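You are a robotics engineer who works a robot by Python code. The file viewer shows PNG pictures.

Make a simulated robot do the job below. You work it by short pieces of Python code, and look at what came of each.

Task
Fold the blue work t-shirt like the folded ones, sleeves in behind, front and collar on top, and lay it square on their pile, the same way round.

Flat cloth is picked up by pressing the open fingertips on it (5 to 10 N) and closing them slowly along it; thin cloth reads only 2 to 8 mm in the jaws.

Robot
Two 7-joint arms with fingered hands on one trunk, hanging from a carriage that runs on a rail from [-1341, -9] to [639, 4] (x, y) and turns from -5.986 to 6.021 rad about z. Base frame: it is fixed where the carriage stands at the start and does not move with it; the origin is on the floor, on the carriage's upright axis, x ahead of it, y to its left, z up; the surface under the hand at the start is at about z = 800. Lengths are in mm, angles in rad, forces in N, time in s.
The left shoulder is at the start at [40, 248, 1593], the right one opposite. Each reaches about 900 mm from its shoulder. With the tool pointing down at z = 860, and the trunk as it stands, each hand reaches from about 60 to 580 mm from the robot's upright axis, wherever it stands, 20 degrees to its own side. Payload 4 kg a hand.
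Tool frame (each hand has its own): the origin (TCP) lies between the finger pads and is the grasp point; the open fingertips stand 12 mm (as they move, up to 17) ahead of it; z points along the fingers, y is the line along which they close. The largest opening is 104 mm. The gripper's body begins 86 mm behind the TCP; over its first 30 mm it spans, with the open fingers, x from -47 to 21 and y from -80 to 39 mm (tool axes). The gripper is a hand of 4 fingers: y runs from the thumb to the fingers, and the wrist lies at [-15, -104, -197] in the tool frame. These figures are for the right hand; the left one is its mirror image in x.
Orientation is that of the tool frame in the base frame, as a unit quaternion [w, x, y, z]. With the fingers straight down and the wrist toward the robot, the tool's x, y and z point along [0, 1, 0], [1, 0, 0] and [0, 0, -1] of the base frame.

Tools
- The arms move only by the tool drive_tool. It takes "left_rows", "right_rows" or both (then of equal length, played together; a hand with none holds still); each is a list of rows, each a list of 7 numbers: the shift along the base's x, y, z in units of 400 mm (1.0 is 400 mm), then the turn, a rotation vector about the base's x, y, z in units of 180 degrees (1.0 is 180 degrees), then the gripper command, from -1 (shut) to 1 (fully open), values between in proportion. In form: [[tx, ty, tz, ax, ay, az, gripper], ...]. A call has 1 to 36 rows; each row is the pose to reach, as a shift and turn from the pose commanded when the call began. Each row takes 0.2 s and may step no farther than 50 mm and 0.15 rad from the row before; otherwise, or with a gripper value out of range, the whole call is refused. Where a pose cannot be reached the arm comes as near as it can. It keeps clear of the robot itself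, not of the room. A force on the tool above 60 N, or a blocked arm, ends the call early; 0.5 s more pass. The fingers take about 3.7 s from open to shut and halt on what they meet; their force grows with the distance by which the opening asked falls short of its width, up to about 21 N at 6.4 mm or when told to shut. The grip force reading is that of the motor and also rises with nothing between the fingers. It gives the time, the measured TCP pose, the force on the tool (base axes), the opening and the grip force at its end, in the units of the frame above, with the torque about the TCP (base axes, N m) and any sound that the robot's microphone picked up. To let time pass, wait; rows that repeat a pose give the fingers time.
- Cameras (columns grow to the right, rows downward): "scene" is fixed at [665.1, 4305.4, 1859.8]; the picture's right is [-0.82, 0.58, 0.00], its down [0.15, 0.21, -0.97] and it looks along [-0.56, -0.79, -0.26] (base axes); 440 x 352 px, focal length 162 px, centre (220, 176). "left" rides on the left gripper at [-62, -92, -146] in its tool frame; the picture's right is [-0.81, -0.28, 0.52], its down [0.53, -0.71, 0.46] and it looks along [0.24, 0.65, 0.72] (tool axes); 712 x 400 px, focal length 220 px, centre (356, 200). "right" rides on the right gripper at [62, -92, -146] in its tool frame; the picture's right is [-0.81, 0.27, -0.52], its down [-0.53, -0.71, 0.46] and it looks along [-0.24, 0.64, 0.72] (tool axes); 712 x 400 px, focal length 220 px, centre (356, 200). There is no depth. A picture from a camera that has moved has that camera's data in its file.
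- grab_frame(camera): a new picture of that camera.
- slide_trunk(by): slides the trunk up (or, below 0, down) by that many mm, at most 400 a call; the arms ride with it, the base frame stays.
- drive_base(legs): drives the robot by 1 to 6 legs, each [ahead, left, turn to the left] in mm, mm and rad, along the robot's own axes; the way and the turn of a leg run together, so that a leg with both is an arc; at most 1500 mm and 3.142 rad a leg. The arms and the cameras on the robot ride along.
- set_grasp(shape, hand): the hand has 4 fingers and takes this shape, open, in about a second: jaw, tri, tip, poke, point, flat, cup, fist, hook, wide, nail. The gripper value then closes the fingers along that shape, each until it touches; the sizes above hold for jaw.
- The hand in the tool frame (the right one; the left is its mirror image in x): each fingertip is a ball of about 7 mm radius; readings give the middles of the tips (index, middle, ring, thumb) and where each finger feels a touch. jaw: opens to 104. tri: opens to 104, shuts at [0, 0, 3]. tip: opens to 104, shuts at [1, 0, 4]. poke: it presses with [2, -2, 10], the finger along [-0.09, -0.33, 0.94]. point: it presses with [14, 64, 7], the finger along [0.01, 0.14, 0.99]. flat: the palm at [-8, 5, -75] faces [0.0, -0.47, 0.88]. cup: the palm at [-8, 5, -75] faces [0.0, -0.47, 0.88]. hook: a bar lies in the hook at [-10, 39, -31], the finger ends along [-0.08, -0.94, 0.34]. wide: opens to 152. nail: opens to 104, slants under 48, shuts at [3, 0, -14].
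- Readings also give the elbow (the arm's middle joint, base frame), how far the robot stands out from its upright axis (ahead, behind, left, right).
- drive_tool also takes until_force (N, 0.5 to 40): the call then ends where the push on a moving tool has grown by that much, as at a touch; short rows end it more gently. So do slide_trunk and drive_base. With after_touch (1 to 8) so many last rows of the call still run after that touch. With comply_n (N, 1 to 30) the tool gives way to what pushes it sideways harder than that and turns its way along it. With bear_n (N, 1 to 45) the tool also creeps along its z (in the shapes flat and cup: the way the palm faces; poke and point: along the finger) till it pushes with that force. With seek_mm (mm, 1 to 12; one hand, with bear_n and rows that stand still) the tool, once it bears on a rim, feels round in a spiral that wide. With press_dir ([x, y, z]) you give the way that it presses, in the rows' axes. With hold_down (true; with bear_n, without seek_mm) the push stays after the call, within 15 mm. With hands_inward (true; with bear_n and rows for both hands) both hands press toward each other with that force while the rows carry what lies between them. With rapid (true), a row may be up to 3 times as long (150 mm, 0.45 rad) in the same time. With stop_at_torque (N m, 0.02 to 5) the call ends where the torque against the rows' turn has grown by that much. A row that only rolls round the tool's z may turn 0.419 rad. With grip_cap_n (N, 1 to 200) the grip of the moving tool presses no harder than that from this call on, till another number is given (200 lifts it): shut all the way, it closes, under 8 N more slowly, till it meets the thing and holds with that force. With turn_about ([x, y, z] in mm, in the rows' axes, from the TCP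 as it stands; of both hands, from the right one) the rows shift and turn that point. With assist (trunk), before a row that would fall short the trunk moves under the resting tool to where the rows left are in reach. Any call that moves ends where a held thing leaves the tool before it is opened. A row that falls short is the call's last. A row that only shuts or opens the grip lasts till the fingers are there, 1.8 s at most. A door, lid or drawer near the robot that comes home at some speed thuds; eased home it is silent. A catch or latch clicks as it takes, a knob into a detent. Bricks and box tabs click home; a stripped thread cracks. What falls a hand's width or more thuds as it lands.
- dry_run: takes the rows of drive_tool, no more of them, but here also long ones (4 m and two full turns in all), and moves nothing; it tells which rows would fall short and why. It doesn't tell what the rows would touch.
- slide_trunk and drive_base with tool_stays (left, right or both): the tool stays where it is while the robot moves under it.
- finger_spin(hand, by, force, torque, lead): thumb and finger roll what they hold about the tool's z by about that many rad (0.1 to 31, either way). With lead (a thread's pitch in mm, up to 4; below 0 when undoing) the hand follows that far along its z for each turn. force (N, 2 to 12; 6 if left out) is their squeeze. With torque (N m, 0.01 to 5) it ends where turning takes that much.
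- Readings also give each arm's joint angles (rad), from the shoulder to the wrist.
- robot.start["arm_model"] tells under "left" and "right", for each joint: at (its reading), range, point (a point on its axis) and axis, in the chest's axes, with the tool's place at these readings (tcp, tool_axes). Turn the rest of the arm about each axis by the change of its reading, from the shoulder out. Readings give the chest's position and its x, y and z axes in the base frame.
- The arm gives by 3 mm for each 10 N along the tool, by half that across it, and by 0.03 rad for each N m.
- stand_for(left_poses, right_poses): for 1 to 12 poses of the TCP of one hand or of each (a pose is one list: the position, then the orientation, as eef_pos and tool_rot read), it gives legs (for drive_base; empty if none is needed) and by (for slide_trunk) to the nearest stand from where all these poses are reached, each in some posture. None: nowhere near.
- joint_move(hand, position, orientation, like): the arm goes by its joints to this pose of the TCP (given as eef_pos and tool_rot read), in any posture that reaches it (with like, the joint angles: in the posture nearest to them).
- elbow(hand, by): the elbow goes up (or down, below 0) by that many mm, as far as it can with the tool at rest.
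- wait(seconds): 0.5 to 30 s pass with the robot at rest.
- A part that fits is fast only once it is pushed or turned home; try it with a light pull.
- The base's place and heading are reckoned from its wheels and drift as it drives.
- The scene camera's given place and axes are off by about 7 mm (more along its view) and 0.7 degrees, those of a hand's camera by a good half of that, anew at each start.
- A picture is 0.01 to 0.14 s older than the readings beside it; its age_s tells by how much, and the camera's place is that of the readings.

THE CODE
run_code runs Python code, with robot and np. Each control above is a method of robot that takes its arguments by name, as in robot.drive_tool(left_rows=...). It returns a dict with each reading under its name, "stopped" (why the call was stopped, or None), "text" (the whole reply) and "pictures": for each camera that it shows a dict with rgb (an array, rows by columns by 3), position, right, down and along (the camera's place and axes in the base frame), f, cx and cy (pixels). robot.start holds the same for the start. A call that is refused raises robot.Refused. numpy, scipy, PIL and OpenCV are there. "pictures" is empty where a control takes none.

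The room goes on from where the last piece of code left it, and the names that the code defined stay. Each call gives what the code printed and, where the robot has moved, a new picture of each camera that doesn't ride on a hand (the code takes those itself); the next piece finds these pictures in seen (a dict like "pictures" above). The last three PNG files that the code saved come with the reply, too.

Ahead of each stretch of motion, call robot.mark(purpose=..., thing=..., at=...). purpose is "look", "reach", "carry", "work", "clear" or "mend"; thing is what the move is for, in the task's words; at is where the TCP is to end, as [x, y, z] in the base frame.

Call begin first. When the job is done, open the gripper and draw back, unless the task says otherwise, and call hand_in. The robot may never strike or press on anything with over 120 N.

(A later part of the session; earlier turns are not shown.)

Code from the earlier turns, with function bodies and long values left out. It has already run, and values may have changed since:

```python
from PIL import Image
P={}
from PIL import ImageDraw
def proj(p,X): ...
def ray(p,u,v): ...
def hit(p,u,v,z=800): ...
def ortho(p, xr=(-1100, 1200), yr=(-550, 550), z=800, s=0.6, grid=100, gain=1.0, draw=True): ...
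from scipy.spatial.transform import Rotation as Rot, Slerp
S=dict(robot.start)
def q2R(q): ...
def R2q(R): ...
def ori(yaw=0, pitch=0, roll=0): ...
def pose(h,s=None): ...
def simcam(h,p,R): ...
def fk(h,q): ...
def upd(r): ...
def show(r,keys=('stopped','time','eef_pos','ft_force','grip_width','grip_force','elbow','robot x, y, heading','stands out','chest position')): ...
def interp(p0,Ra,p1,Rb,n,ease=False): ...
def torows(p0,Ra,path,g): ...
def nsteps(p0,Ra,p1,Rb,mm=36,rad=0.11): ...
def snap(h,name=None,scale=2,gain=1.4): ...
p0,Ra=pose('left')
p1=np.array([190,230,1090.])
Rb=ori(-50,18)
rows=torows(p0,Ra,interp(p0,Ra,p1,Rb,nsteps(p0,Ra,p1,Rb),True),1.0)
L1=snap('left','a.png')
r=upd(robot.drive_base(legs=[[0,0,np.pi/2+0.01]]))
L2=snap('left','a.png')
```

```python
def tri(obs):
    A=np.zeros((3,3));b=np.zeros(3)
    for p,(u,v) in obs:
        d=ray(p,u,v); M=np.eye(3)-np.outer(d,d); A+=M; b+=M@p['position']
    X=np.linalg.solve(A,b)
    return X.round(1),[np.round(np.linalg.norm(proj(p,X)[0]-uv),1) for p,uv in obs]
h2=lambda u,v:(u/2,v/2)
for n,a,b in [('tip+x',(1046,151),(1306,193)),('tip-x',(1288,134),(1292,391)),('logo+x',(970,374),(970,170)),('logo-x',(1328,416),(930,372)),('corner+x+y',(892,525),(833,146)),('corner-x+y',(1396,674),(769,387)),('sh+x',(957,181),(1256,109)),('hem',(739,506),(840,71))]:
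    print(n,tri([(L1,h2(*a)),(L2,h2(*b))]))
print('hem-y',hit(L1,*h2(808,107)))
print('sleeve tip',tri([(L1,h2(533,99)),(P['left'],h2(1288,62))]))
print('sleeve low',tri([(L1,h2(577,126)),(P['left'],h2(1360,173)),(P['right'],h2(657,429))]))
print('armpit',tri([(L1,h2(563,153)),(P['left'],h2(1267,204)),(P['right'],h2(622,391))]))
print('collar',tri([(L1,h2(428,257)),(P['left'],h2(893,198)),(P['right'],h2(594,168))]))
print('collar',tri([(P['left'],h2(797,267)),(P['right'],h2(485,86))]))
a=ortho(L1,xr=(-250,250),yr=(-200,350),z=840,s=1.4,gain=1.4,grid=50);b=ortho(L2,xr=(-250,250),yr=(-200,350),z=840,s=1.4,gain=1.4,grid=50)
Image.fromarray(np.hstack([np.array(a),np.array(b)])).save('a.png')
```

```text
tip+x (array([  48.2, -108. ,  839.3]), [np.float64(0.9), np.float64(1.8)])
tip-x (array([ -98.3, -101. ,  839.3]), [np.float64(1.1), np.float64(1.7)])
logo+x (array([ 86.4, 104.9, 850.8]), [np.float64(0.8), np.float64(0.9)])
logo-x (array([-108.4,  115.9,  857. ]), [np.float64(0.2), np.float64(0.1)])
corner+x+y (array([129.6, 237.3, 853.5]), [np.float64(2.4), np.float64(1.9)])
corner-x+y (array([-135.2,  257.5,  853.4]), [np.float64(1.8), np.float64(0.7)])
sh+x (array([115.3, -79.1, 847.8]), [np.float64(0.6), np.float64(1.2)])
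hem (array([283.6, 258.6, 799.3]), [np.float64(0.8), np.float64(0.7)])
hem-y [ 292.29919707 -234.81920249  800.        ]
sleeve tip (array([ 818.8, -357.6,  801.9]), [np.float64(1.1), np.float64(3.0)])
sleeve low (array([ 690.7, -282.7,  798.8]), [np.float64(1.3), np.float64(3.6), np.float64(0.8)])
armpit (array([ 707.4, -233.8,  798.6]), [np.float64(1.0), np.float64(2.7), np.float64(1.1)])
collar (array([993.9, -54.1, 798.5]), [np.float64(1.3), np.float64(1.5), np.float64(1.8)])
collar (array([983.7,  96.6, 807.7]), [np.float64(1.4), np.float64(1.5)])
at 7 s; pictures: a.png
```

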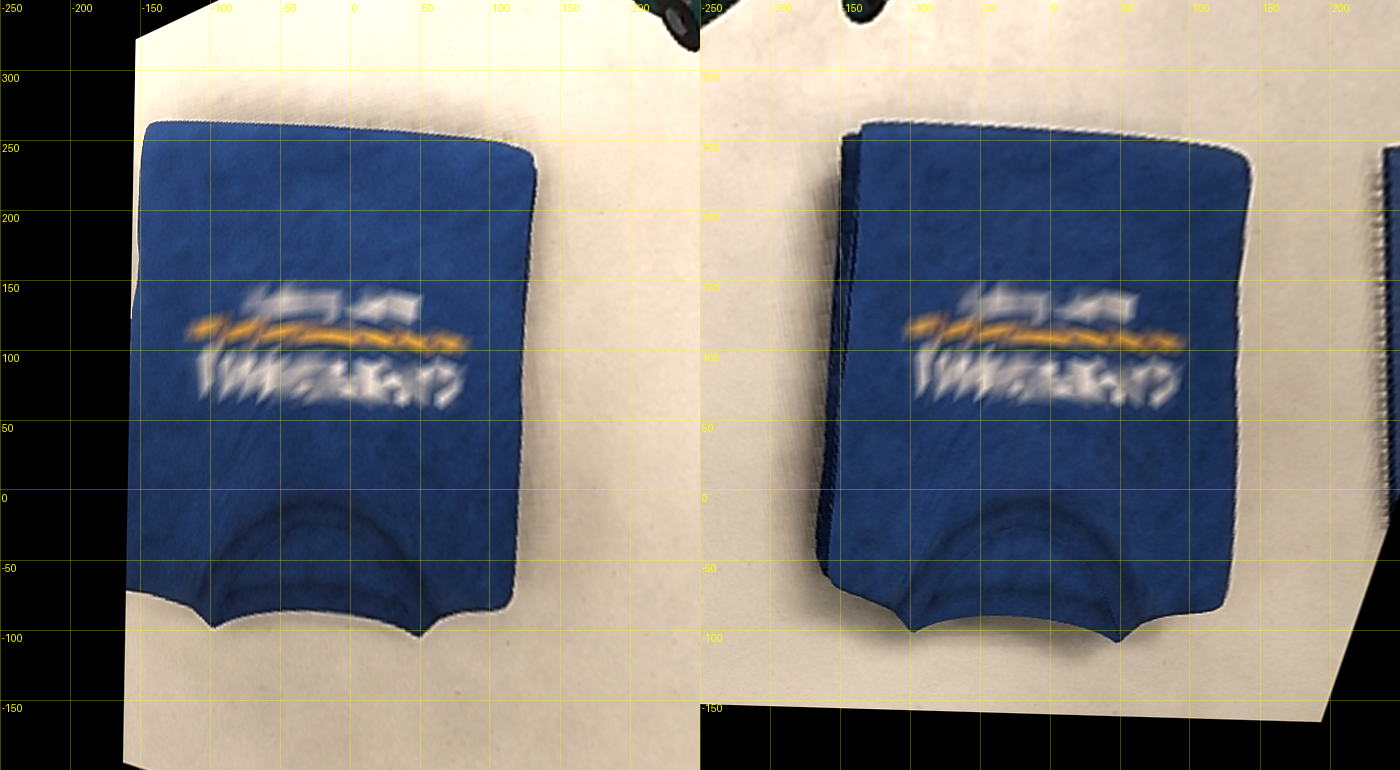

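```python
TH=0.013
def W(s,t,z): return np.array([288+s*np.cos(TH)-t*np.sin(TH),12+s*np.sin(TH)+t*np.cos(TH),z])
def gw(w): return 2*w/103.7-1
r=upd(robot.drive_base(legs=[[0,-563,0]])); show(r)
def plan2(tl,tr,gl,gr,n=None,ease=True,mm=36):
    out={}
    T={'left':tl,'right':tr}; Gs={'left':gl,'right':gr}
    if n is None: n=max(nsteps(*pose(h),*T[h],mm=mm) for h in T if T[h] is not None)
    for h in T:
        if T[h] is None: continue
        p0,Ra=pose(h); out[h+'_rows']=torows(p0,Ra,interp(p0,Ra,np.array(T[h][0],float),T[h][1],n,ease),Gs[h])
    return out
Y1=90+np.degrees(TH)
rows=plan2((W(42,208,850),ori(Y1)),(W(515,320,850),ori(Y1)),gw(46),gw(46))
print(len(rows['left_rows']),robot.dry_run(**rows)['text'])
```

```text
stopped None | time 10.3 | left_eef_pos [327.3, 194.8, 1090.3] | left_ft_force [-1.1, -0.3, 0.5] | left_grip_width 103.7 | left_grip_force 0.1 | left_elbow [24.9, -14.0, 1442.9] | right_eef_pos [826.9, 535.7, 1020.5] | right_ft_force [0.1, -0.2, 0.0] | right_grip_width 103.7 | right_grip_force 0.0 | right_elbow [876.8, 84.9, 1278.0] | robot x, y, heading [556.9, -0.1, 1.567] | stands out [610.0, 100.0, 610.0, 380.0] | chest position [556.3, 3.6, 1593.2] | 
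9 every row is in reach
left fingertips at the last pose, as now bent (base frame): [[332.0, 278.0, 847.0], [315.0, 279.0, 846.0], [298.0, 280.0, 850.0], [328.0, 161.0, 848.0]]
right fingertips at the last pose, as now bent (base frame): [[792.0, 397.0, 847.0], [809.0, 398.0, 846.0], [826.0, 398.0, 850.0], [800.0, 280.0, 848.0]]
at 10 s; pictures: scene
```

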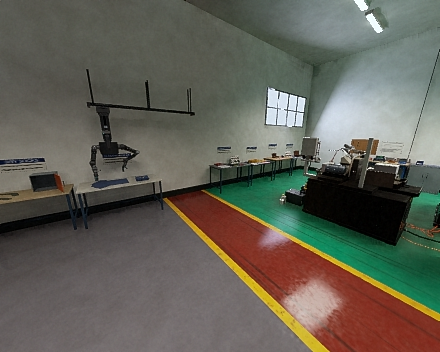

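```python
rows=plan2((W(42,208,840),ori(Y1)),(W(515,320,840),ori(Y1)),gw(46),gw(46),n=11)
r=upd(robot.drive_tool(**rows)); print(r['text'])
def tips(h):
    p,R=pose(h); return p+R.apply(np.array(S[h+'_fingertips']))
def snapmark(h,name,zs=800,gain=1.5,extra=None):
    p=robot.grab_frame(camera=h)['pictures'][h]
    im=Image.fromarray(np.clip(p['rgb']*gain,0,255).astype('u1')).resize((1424,800),Image.BICUBIC); dr=ImageDraw.Draw(im)
    for t in tips(h):
        for X,col in((t,'red'),([t[0],t[1],zs],'yellow')):
            u,v=proj(p,X)[0]*2; dr.ellipse([u-3,v-3,u+3,v+3],outline=col)
    if extra is not None:
        for X in extra:
            (u,v),d=proj(p,X)
            if d>0: dr.ellipse([2*u-3,2*v-3,2*u+3,2*v+3],outline='lime')
    im.save(name); return p
outline=[W(0,247,800),W(417,250,800),W(398,299,800),W(528,378,800),W(640,210,800),W(701,76,800)]
La=snapmark('left','a.png',extra=outline); Ra_=snapmark('right','b.png',extra=outline)
print(tips('left').round(),tips('right').round())
```

```text
time: 13.1
left_eef_pos: [327.9, 219.9, 839.8]
left_tool_rot: [0.0, -0.005, 1.0, 0.002]
left_ft_force: [-0.2, -0.1, 0.2]
left_torque: [0.01, 0.0, 0.0]
left_grip_width: 46.4
left_grip_force: 0.1
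left_shape: jaw
left_fingertips: [[-6.4, 29.9, 3.1], [11.3, 30.3, 4.1], [26.8, 31.7, 0.0], [-0.7, -30.6, 2.9]]
left_joint angles: [-0.593, 0.058, -0.08, 1.382, -0.443, -0.155, 0.531]
left_elbow: [292.1, -111.2, 1307.2]
right_eef_pos: [798.9, 338.6, 839.9]
right_tool_rot: [-0.002, -0.004, 1.0, 0.0]
right_ft_force: [0.2, -0.1, 0.0]
right_torque: [0.02, 0.03, 0.0]
right_grip_width: 45.8
right_grip_force: 0.0
right_shape: jaw
right_fingertips: [[6.6, 29.9, 3.9], [-11.2, 30.0, 3.9], [-26.6, 30.9, -0.2], [-0.2, -30.9, 3.0]]
right_joint angles: [-0.3, 0.131, -0.15, 1.229, -0.127, -0.279, 0.305]
right_elbow: [842.2, -24.0, 1276.0]
left joints allow a turn about the tool's z of: [5.411, -0.175]
right joints allow a turn about the tool's z of: [0.175, -2.443]
trunk travel left (down, up): [-715.0, 48.0]
robot x, y, heading: [557.3, -0.1, 1.567]
stands out: [400.0, 190.0, 320.0, 350.0]
chest position: [556.8, 3.5, 1592.7]
chest axes: [[0.0052, 1.0, 0.0], [-1.0, 0.0052, 0.0001], [0.0001, 0.0, 1.0]]
[[334. 250. 837.]
 [316. 250. 836.]
 [301. 251. 840.]
 [329. 189. 837.]] [[792. 368. 836.]
 [810. 369. 836.]
 [825. 370. 840.]
 [799. 308. 837.]]
at 13 s; pictures: scene, a.png, b.png
```

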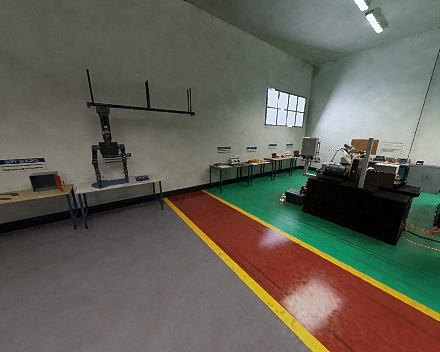

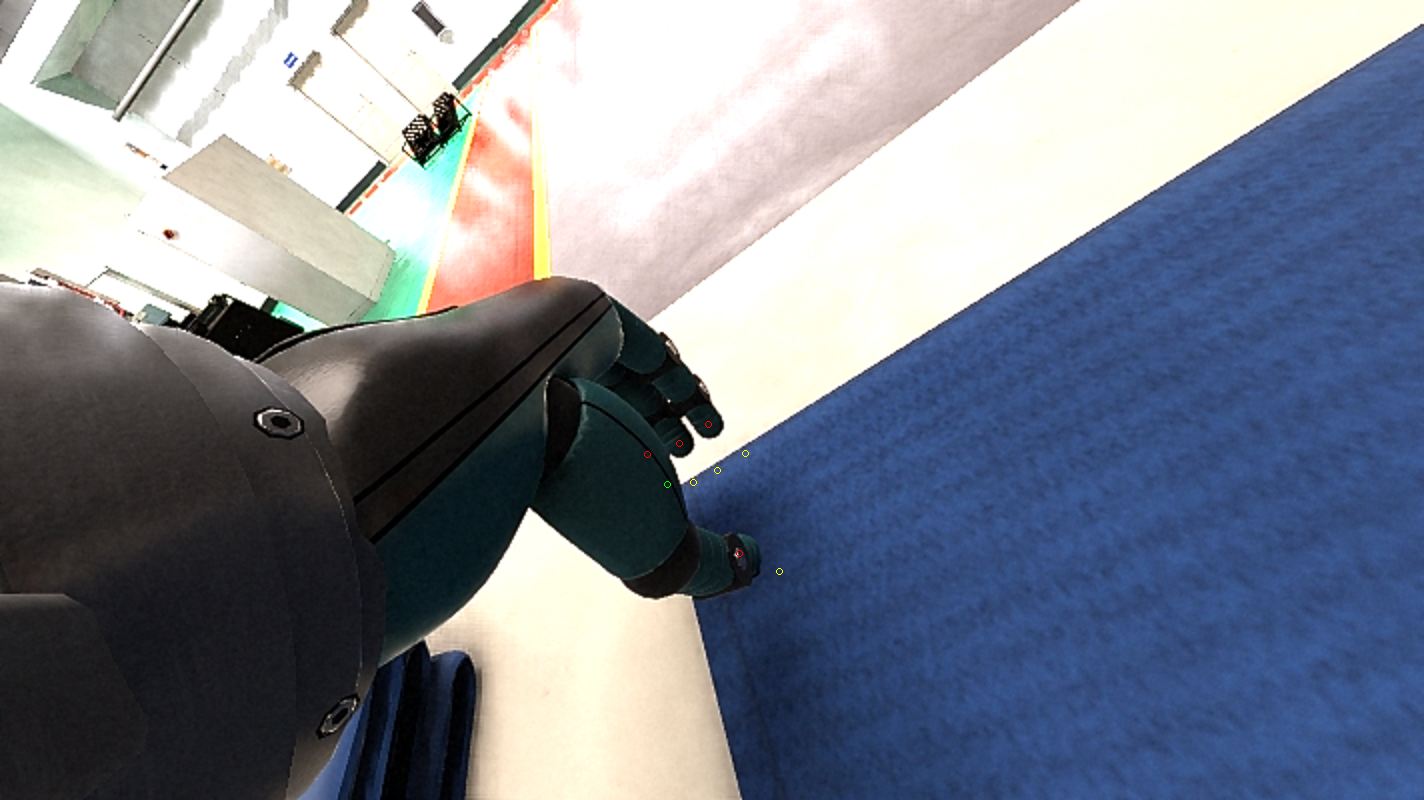

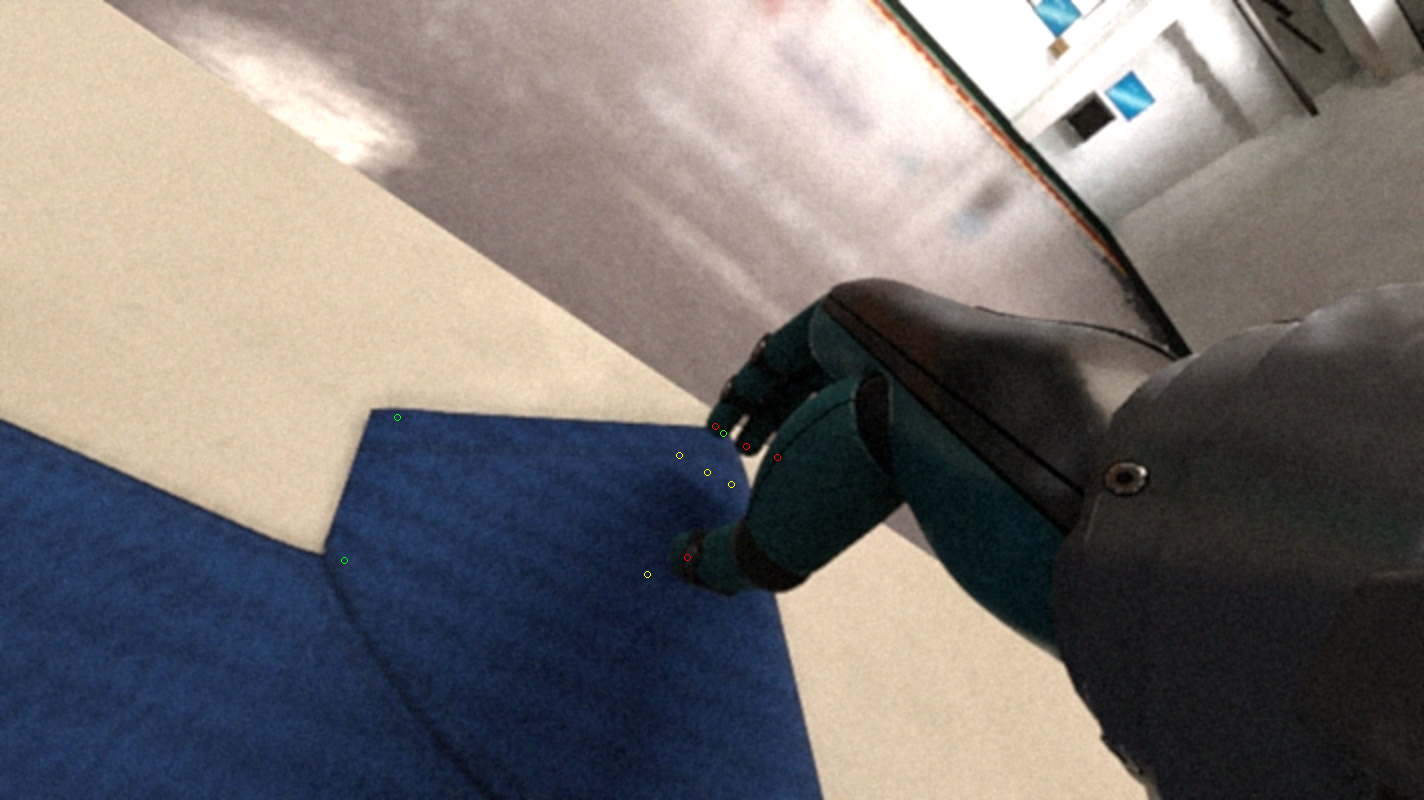

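```python
rows=plan2((W(42,209,817),ori(Y1)),(W(514,322,817),ori(Y1)),gw(46),gw(46),n=2,ease=False)
r=upd(robot.drive_tool(**rows)); show(r)
st=lambda g,n:[[0,0,0,0,0,0,float(g)]]*n
r=upd(robot.drive_tool(left_rows=st(gw(46),5),right_rows=st(gw(46),5),bear_n=7)); print(r['text'])
```

```text
stopped None | time 14.1 | left_eef_pos [325.8, 222.2, 817.6] | left_ft_force [0.0, 0.2, 0.2] | left_grip_width 46.4 | left_grip_force 0.1 | left_elbow [298.0, -92.9, 1297.0] | right_eef_pos [797.6, 340.3, 816.4] | right_ft_force [-0.1, -0.1, -0.1] | right_grip_width 45.8 | right_grip_force 0.1 | right_elbow [832.1, -3.9, 1270.8] | robot x, y, heading [557.3, -0.1, 1.567] | stands out [400.0, 170.0, 310.0, 330.0] | chest position [556.4, 3.4, 1592.7] | 
time: 15.6
left_eef_pos: [327.8, 222.9, 810.6]
left_tool_rot: [0.002, -0.008, 1.0, -0.004]
left_ft_force: [-0.6, -0.8, 8.0]
left_mean force: [-0.4, -0.54, 4.2]
left_torque: [-0.15, -0.01, -0.02]
left_grip_width: 47.4
left_grip_force: 0.1
left_shape: jaw
left_fingertips: [[-6.4, 29.9, 3.1], [11.3, 30.3, 4.1], [26.8, 31.7, 0.0], [-0.3, -31.6, 3.2]]
left_joint angles: [-0.511, 0.023, -0.044, 1.225, -0.464, -0.086, 0.52]
left_elbow: [302.0, -86.9, 1295.0]
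right_eef_pos: [798.5, 342.0, 813.3]
right_tool_rot: [0.004, -0.009, 1.0, 0.0]
right_ft_force: [0.0, -1.8, 8.0]
right_mean force: [0.01, -1.18, 5.45]
right_torque: [-0.12, -0.01, -0.02]
right_grip_width: 47.0
right_grip_force: 0.1
right_shape: jaw
right_fingertips: [[6.6, 29.9, 3.9], [-11.2, 30.0, 3.9], [-26.6, 30.9, -0.2], [0.2, -31.4, 3.5]]
right_joint angles: [-0.225, 0.093, -0.127, 1.063, -0.168, -0.192, 0.295]
right_elbow: [831.0, -0.1, 1271.1]
left joints allow a turn about the tool's z of: [5.411, -0.175]
right joints allow a turn about the tool's z of: [0.175, -1.745]
trunk travel left (down, up): [-715.0, 48.0]
robot x, y, heading: [557.3, -0.1, 1.567]
stands out: [400.0, 160.0, 310.0, 330.0]
chest position: [556.7, 3.5, 1592.8]
chest axes: [[0.0052, 1.0, 0.0001], [-1.0, 0.0052, 0.0001], [0.0001, -0.0001, 1.0]]
at 16 s; pictures: scene
```

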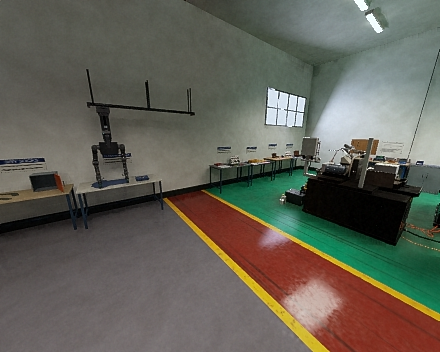

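```python
def closerows(w0,n=10,hold=2):
    return [[0,0,0,0,0,0,float(g)] for g in list(np.linspace(gw(w0),-1,n+1)[1:])+[-1]*hold]
r=upd(robot.drive_tool(left_rows=closerows(46),right_rows=closerows(46),bear_n=7)); print(r['text'])
La=snapmark('left','a.png'); Ra_=snapmark('right','b.png')
```

```text
time: 20.6
left_eef_pos: [327.4, 224.0, 809.9]
left_tool_rot: [0.004, -0.008, 1.0, -0.001]
left_ft_force: [-1.1, -0.8, 9.4]
left_mean force: [0.05, -0.06, 6.7]
left_torque: [0.11, -0.05, 0.03]
left_grip_width: 7.0
left_grip_force: 20.4
left_shape: jaw
left_fingertips: [[-7.1, 10.1, 3.2], [10.5, 9.3, 1.8], [26.3, 7.4, -0.3], [-2.4, -3.9, 1.3]]
left_joint angles: [-0.508, 0.017, -0.035, 1.215, -0.466, -0.072, 0.517]
left_elbow: [302.9, -85.9, 1294.1]
right_eef_pos: [799.3, 343.1, 812.1]
right_tool_rot: [0.004, -0.009, 1.0, 0.004]
right_ft_force: [1.4, -0.2, 8.1]
right_mean force: [0.29, -0.17, 6.78]
right_torque: [0.09, 0.04, -0.03]
right_grip_width: 7.0
right_grip_force: 20.8
right_shape: jaw
right_fingertips: [[7.1, 10.0, 2.8], [-10.5, 9.1, 2.3], [-27.8, 7.6, 0.0], [1.2, -3.1, 1.1]]
right_joint angles: [-0.222, 0.089, -0.122, 1.051, -0.173, -0.176, 0.293]
right_elbow: [829.9, 1.0, 1270.0]
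left joints allow a turn about the tool's z of: [5.411, -0.175]
right joints allow a turn about the tool's z of: [0.175, -1.571]
trunk travel left (down, up): [-715.0, 48.0]
robot x, y, heading: [557.3, -0.1, 1.567]
stands out: [390.0, 160.0, 310.0, 330.0]
chest position: [556.8, 3.8, 1592.8]
chest axes: [[0.0052, 1.0, 0.0004], [-1.0, 0.0052, 0.0], [-0.0001, -0.0004, 1.0]]
at 21 s; pictures: scene, a.png, b.png
```

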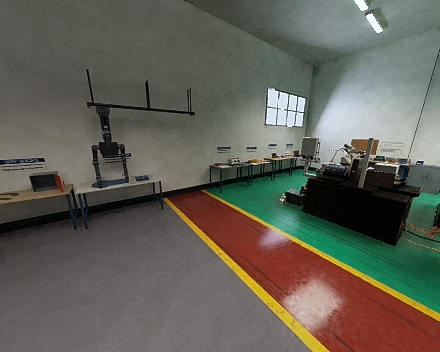

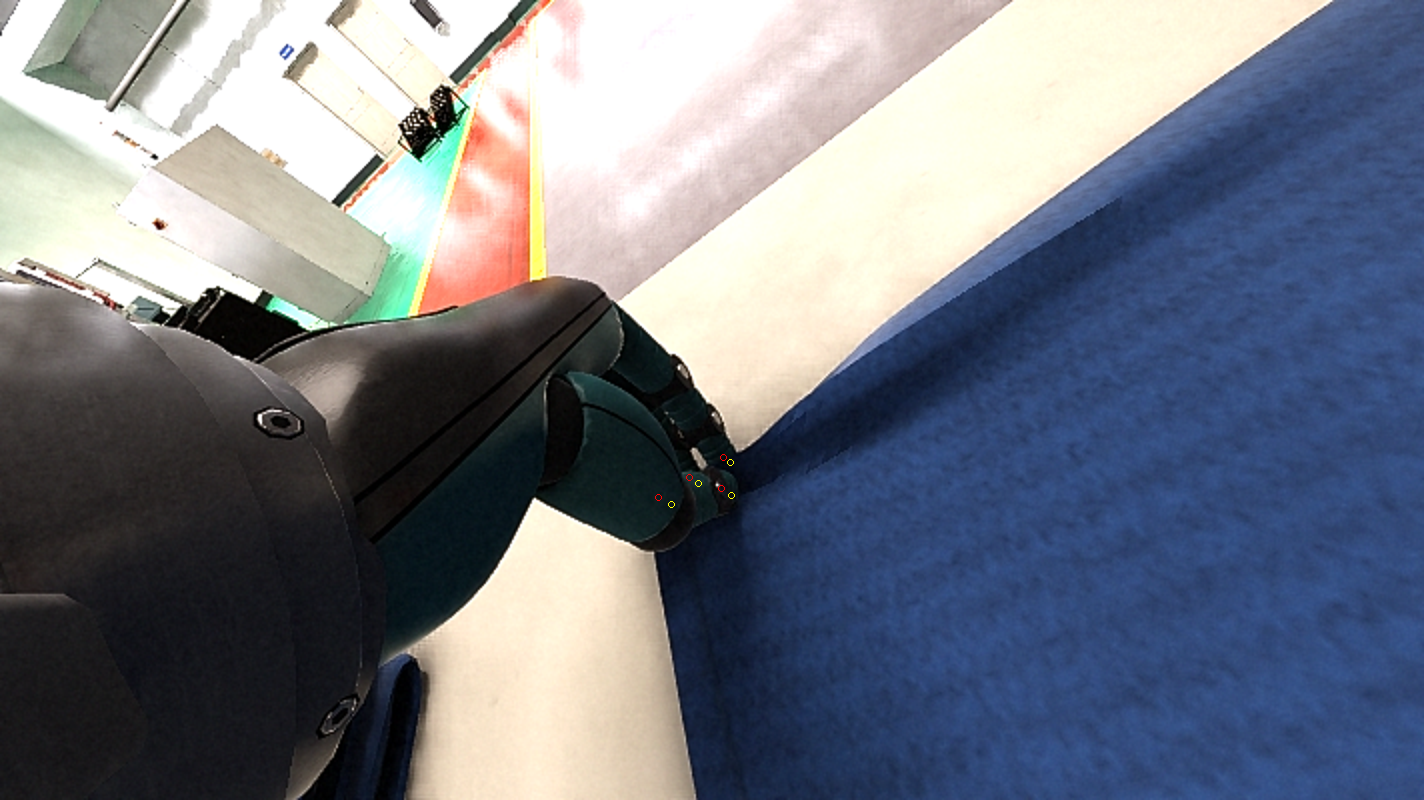

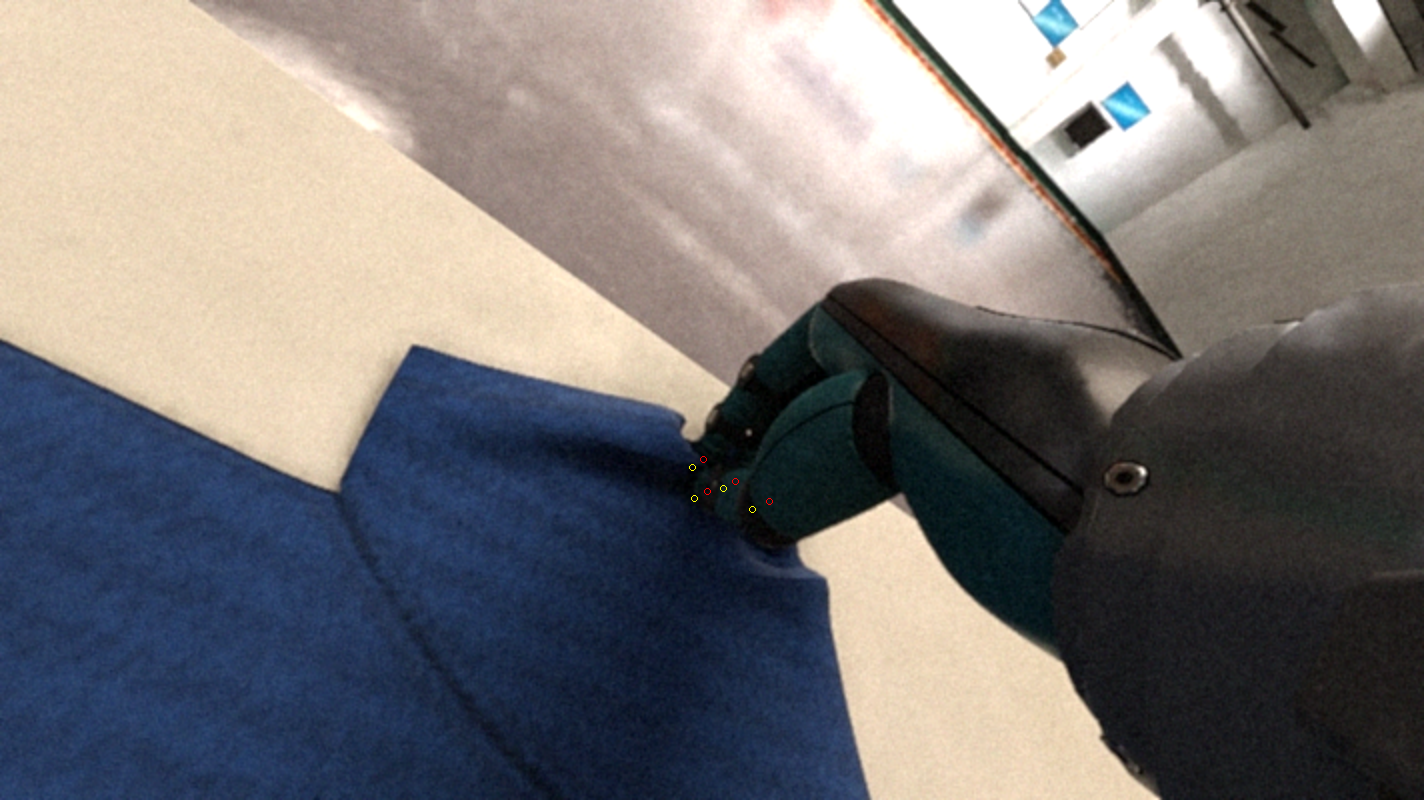

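```python
OUT=[(0,247),(417,250),(398,299),(528,378),(640,210),(701,76),(678,0)]
OUT=OUT+[(s,-t) for s,t in OUT[-2::-1]]
def orth2(p,xr,yr,z=800,s=1.5,gain=1.5,polys=None,grid=50):
    im=ortho(p,xr,yr,z,s,grid,gain); dr=ImageDraw.Draw(im)
    for poly in (polys or [[W(a,b,0) for a,b in OUT]]):
        q=[((X[0]-xr[0])*s,(yr[1]-X[1])*s) for X in poly]; dr.line(q+q[:1],fill='red')
    return im
orth2(La,(200,1050),(50,450)).save('a.png'); orth2(Ra_,(200,1050),(50,450)).save('b.png')
```

```text
at 21 s; pictures: a.png, b.png
```

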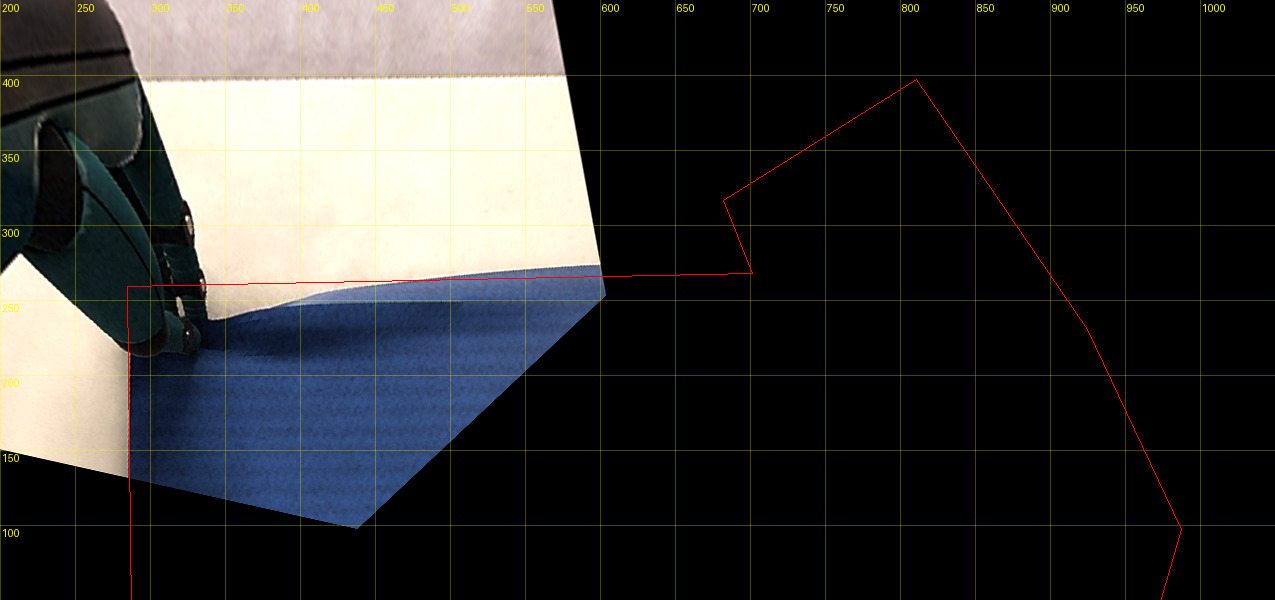

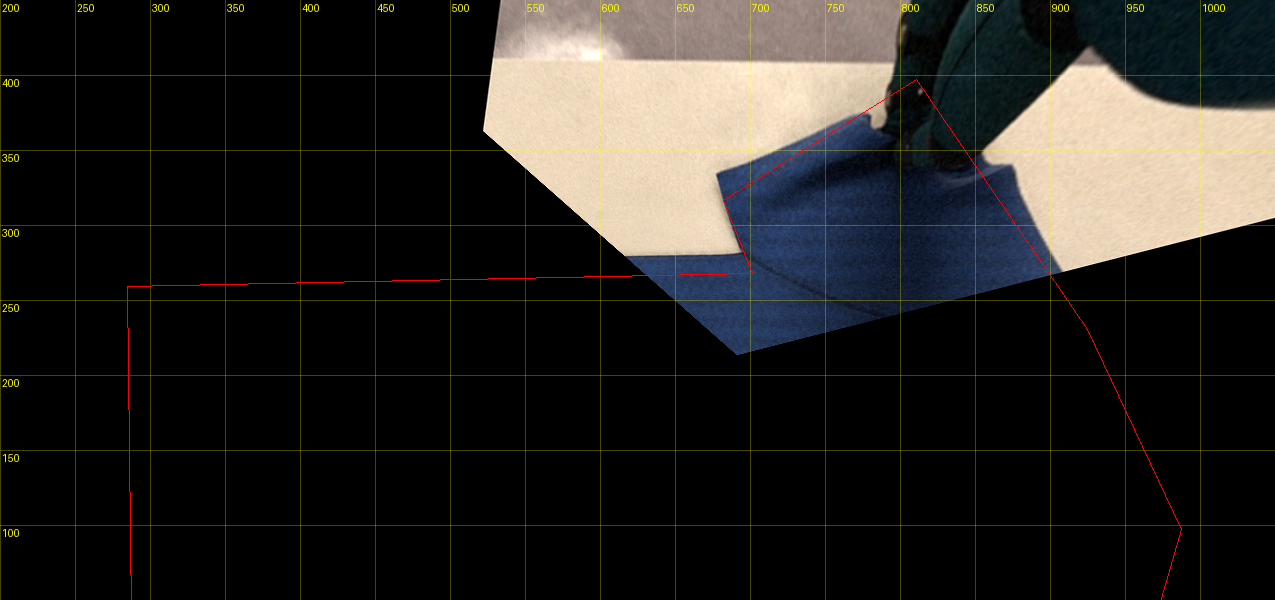

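```python
def ST(X): 
    d=np.array(X[:2])-[288,12]; return np.array([d[0]*np.cos(TH)+d[1]*np.sin(TH),-d[0]*np.sin(TH)+d[1]*np.cos(TH)])
A0={h:(ST(pose(h)[0]),pose(h)[0][2]) for h in('left','right')}
tf=149
def arcp(h,phi,k=0.85):
    (s,t),z=A0[h]; rho=t-tf
    return W(s,tf+rho*np.cos(phi),z+4+rho*k*np.sin(phi)+8*phi/np.pi)
def go(paths,g,**kw):
    rows={}
    for h in paths:
        p0,Ra=pose(h); rows[h+'_rows']=torows(p0,Ra,paths[h],g[h] if isinstance(g,dict) else g)
    if kw.pop('dry',False): return robot.dry_run(**rows)
    return upd(robot.drive_tool(**rows,**kw))
robot.mark(purpose='work',thing='fold the aisle side and sleeve of the t-shirt onto its back',at=arcp('left',np.pi).tolist())
phis=np.radians(np.linspace(0,125,16)[1:])
r=go({h:[(arcp(h,f),ori(Y1)) for f in phis] for h in A0},-1); show(r)
La=snapmark('left','a.png'); Ra_=snapmark('right','b.png')
```

```text
stopped None | time 24.1 | left_eef_pos [328.0, 123.9, 860.5] | left_ft_force [0.2, -0.2, -0.2] | left_grip_width 6.4 | left_grip_force 20.8 | left_elbow [315.0, -175.2, 1352.0] | right_eef_pos [801.4, 64.4, 941.8] | right_ft_force [0.1, -0.2, -0.2] | right_grip_width 6.7 | right_grip_force 20.8 | right_elbow [824.9, -238.8, 1430.0] | robot x, y, heading [557.3, -0.1, 1.567] | stands out [250.0, 310.0, 310.0, 320.0] | chest position [556.7, 3.6, 1592.8] |
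at 25 s; pictures: scene, a.png, b.png
```

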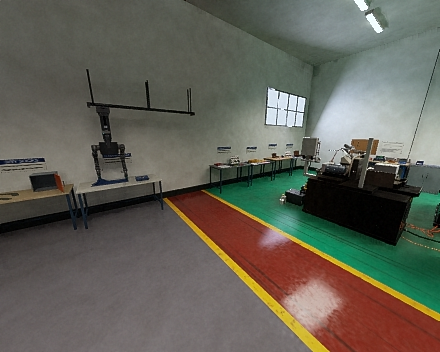

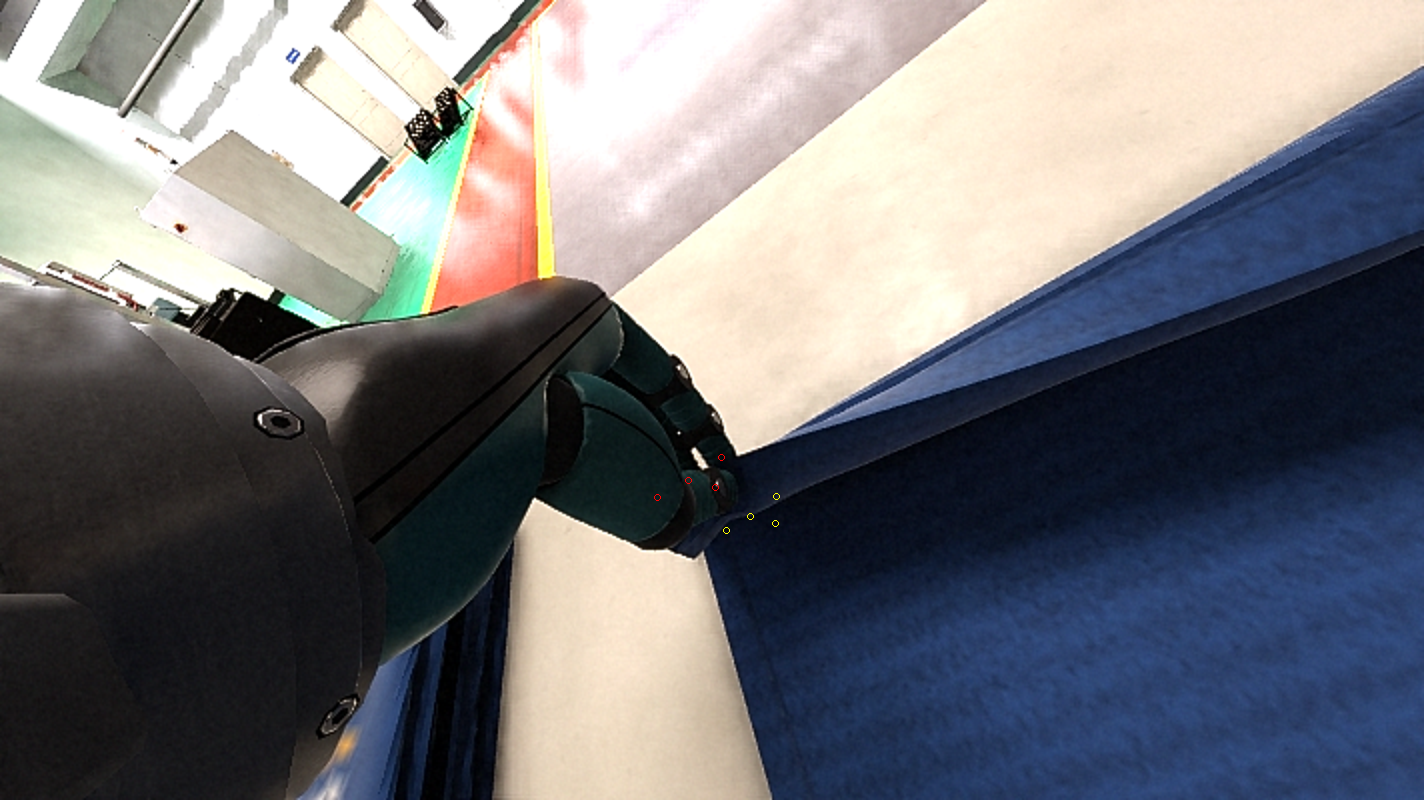

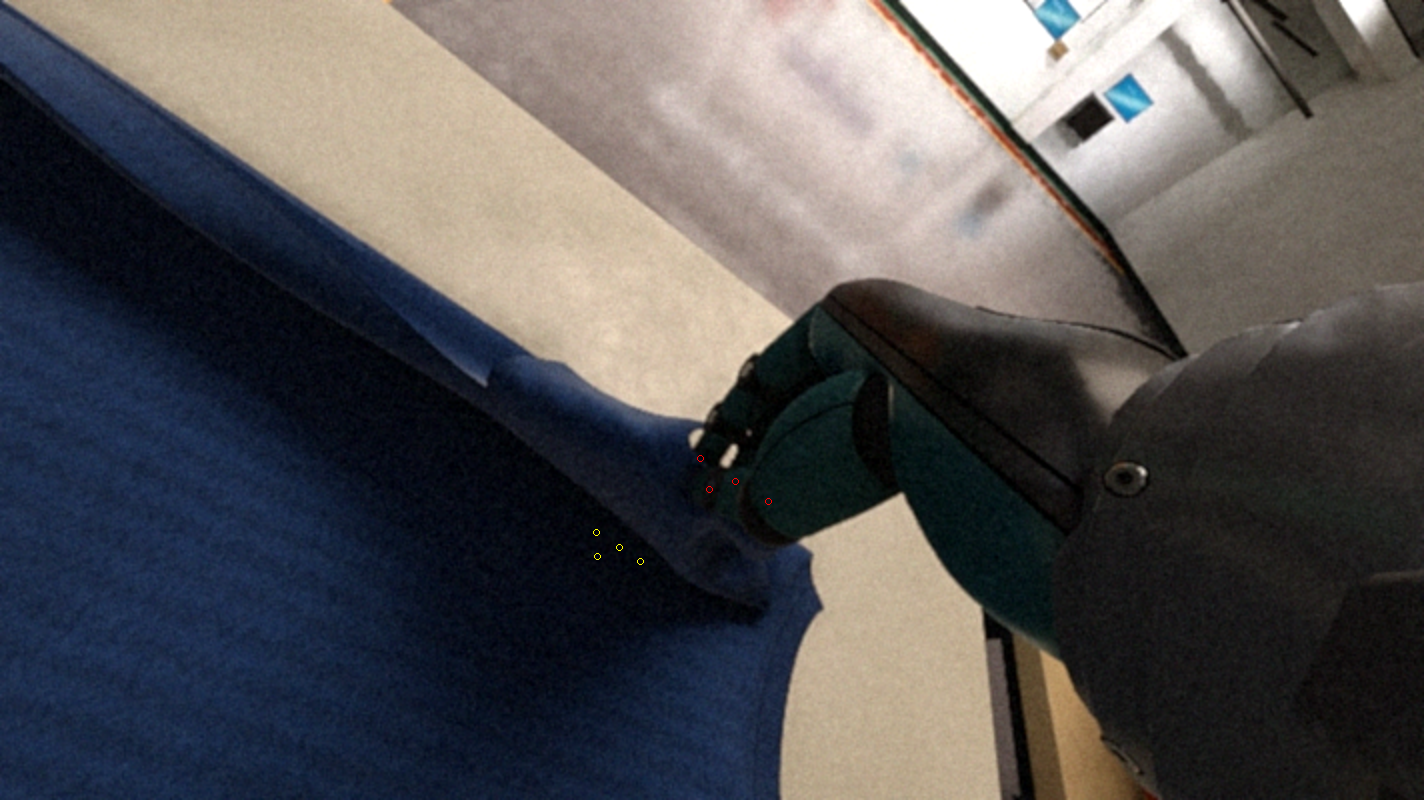

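```python
phis=np.radians(np.linspace(125,180,9)[1:])
r=go({h:[(arcp(h,f),ori(Y1,-22*(i+1)/8)) for i,f in enumerate(phis)] for h in A0},-1); show(r)
La=snapmark('left','a.png'); Ra_=snapmark('right','b.png')
Image.fromarray(np.vstack([np.array(orth2(La,(200,1050),(-100,300))),np.array(orth2(Ra_,(200,1050),(-100,300)))])).save('c.png')
```

```text
stopped None | time 27.1 | left_eef_pos [328.9, 98.7, 821.5] | left_ft_force [0.8, -0.2, 0.2] | left_grip_width 6.4 | left_grip_force 21.2 | left_elbow [334.0, -122.1, 1314.2] | right_eef_pos [804.4, -7.4, 823.7] | right_ft_force [0.0, -0.1, 1.0] | right_grip_width 6.7 | right_grip_force 21.4 | right_elbow [806.9, -131.2, 1317.0] | robot x, y, heading [557.3, -0.1, 1.567] | stands out [250.0, 240.0, 310.0, 310.0] | chest position [556.8, 3.5, 1593.2] |
at 27 s; pictures: scene, a.png, b.png, c.png
```

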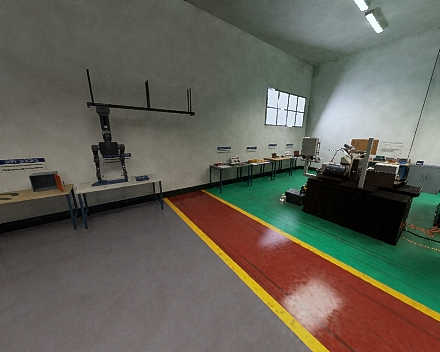

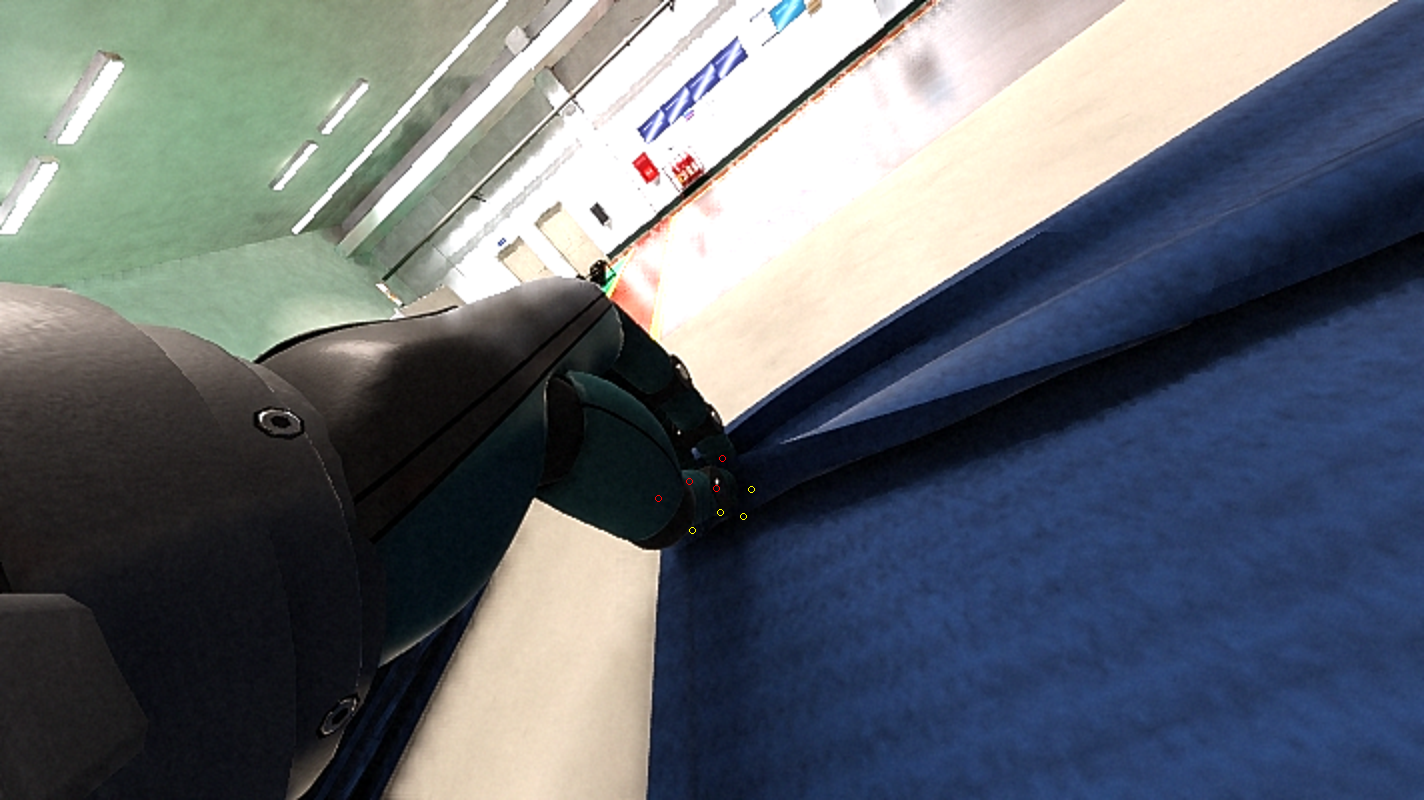

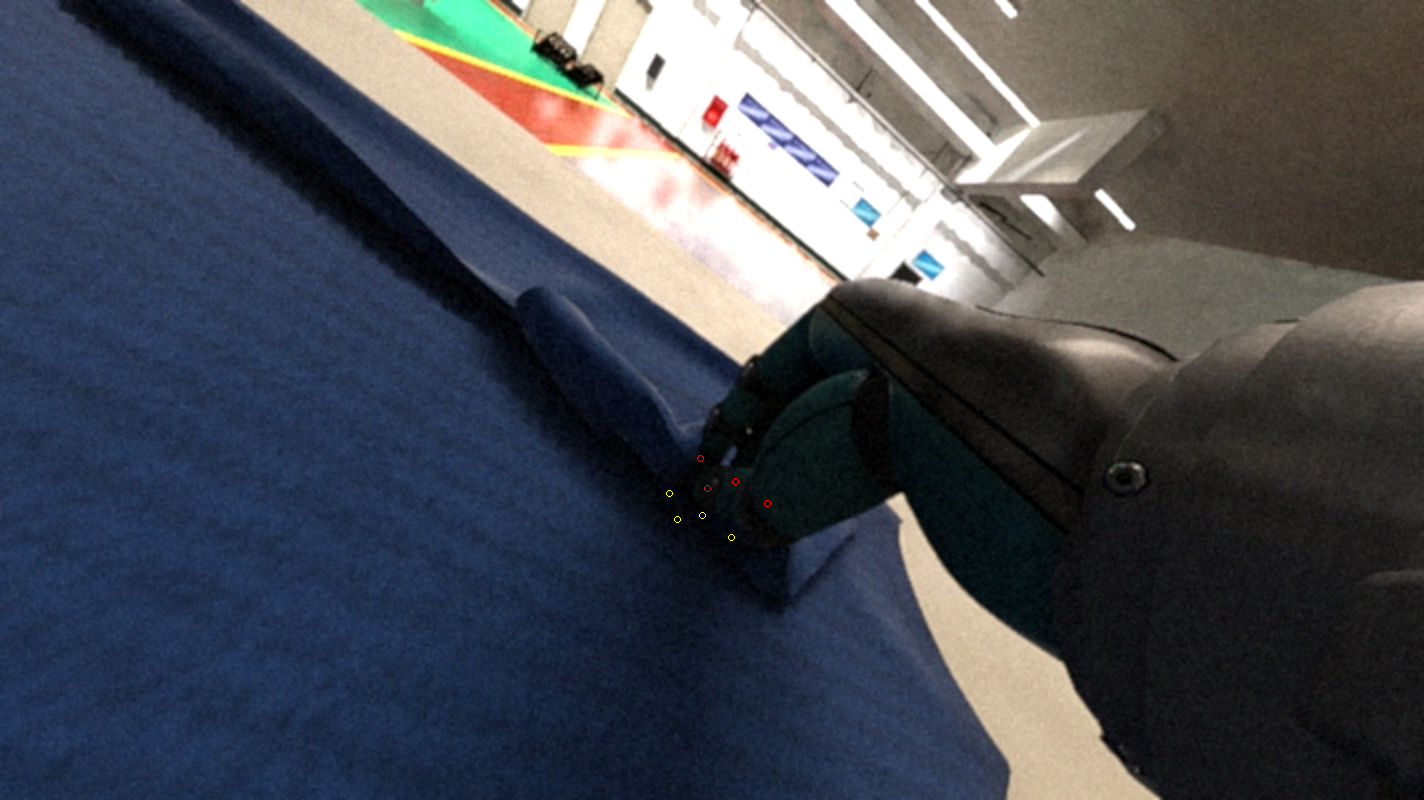

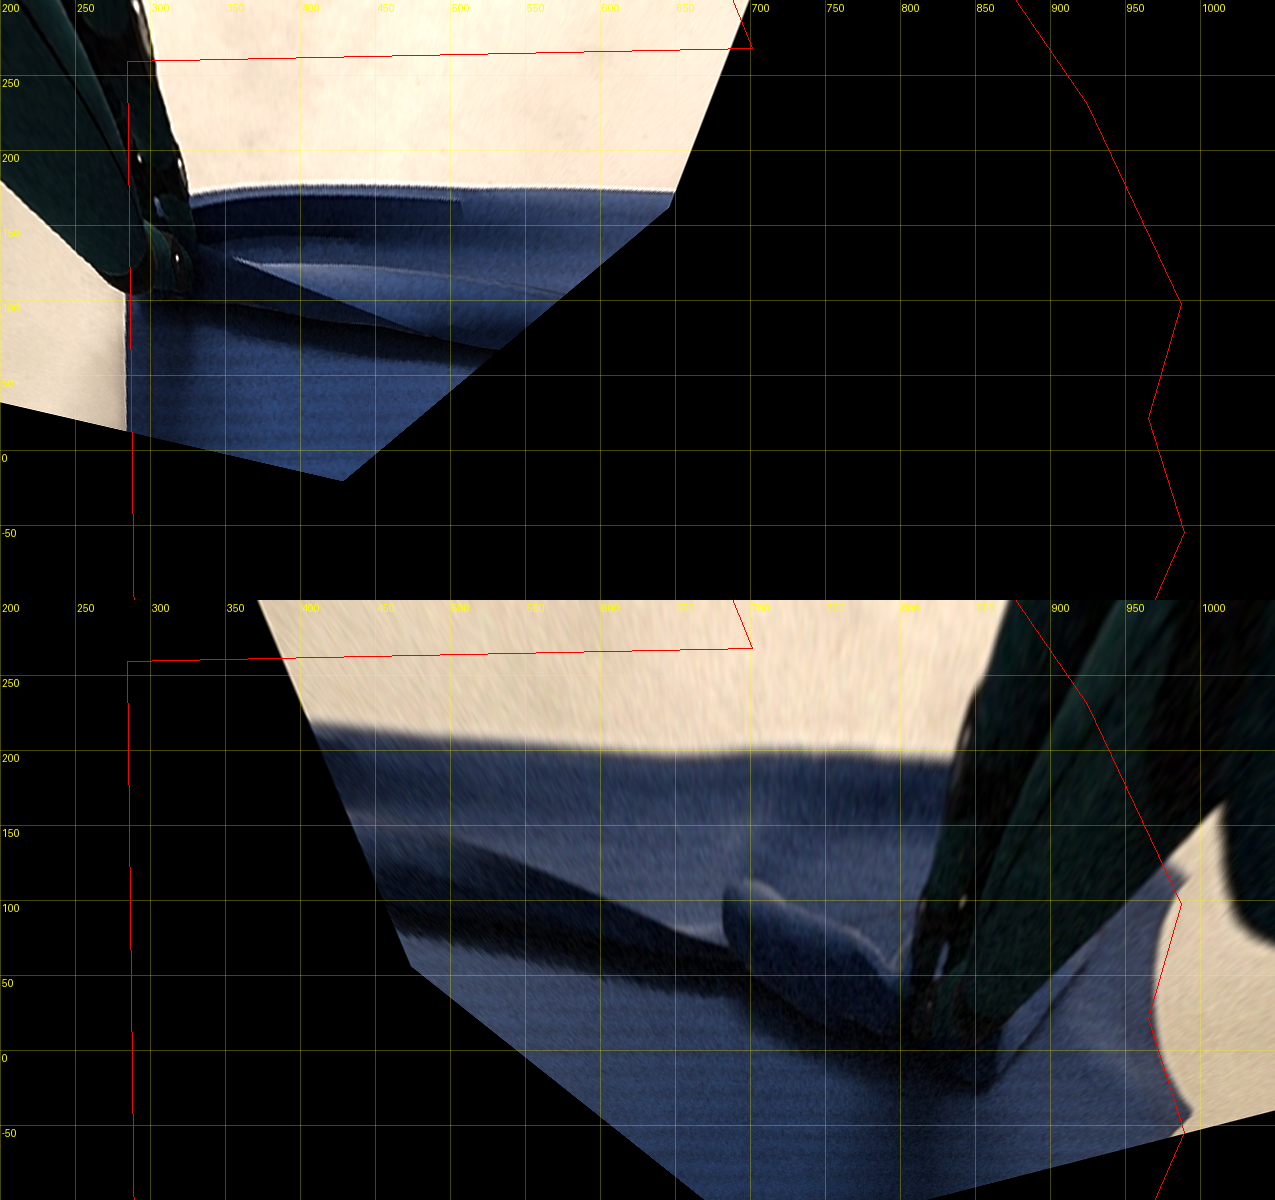

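```python
robot.mark(purpose='clear',thing='aisle-side flap of the t-shirt',at=(pose('left')[0]+[0,-30,8]).tolist())
n=8
paths={h:[(pose(h)[0]+np.array([0,-28,6])*(i+1)/n,ori(Y1,-22+12*(i+1)/n)) for i in range(n)] for h in A0}
r=go(paths,list(np.linspace(-1,gw(46),n+1)[1:])); show(r)
La=snapmark('left','a.png'); Ra_=snapmark('right','b.png')
```

```text
stopped None | time 29.2 | left_eef_pos [329.3, 70.5, 827.8] | left_ft_force [0.2, 0.0, -0.3] | left_grip_width 44.8 | left_grip_force 0.2 | left_elbow [315.1, -163.9, 1342.9] | right_eef_pos [804.2, -35.8, 830.1] | right_ft_force [-0.1, -0.2, 0.2] | right_grip_width 44.8 | right_grip_force 0.0 | right_elbow [803.1, -182.8, 1357.9] | robot x, y, heading [557.3, -0.1, 1.567] | stands out [250.0, 250.0, 310.0, 310.0] | chest position [556.8, 3.5, 1592.9] |
at 29 s; pictures: scene, a.png, b.png
```

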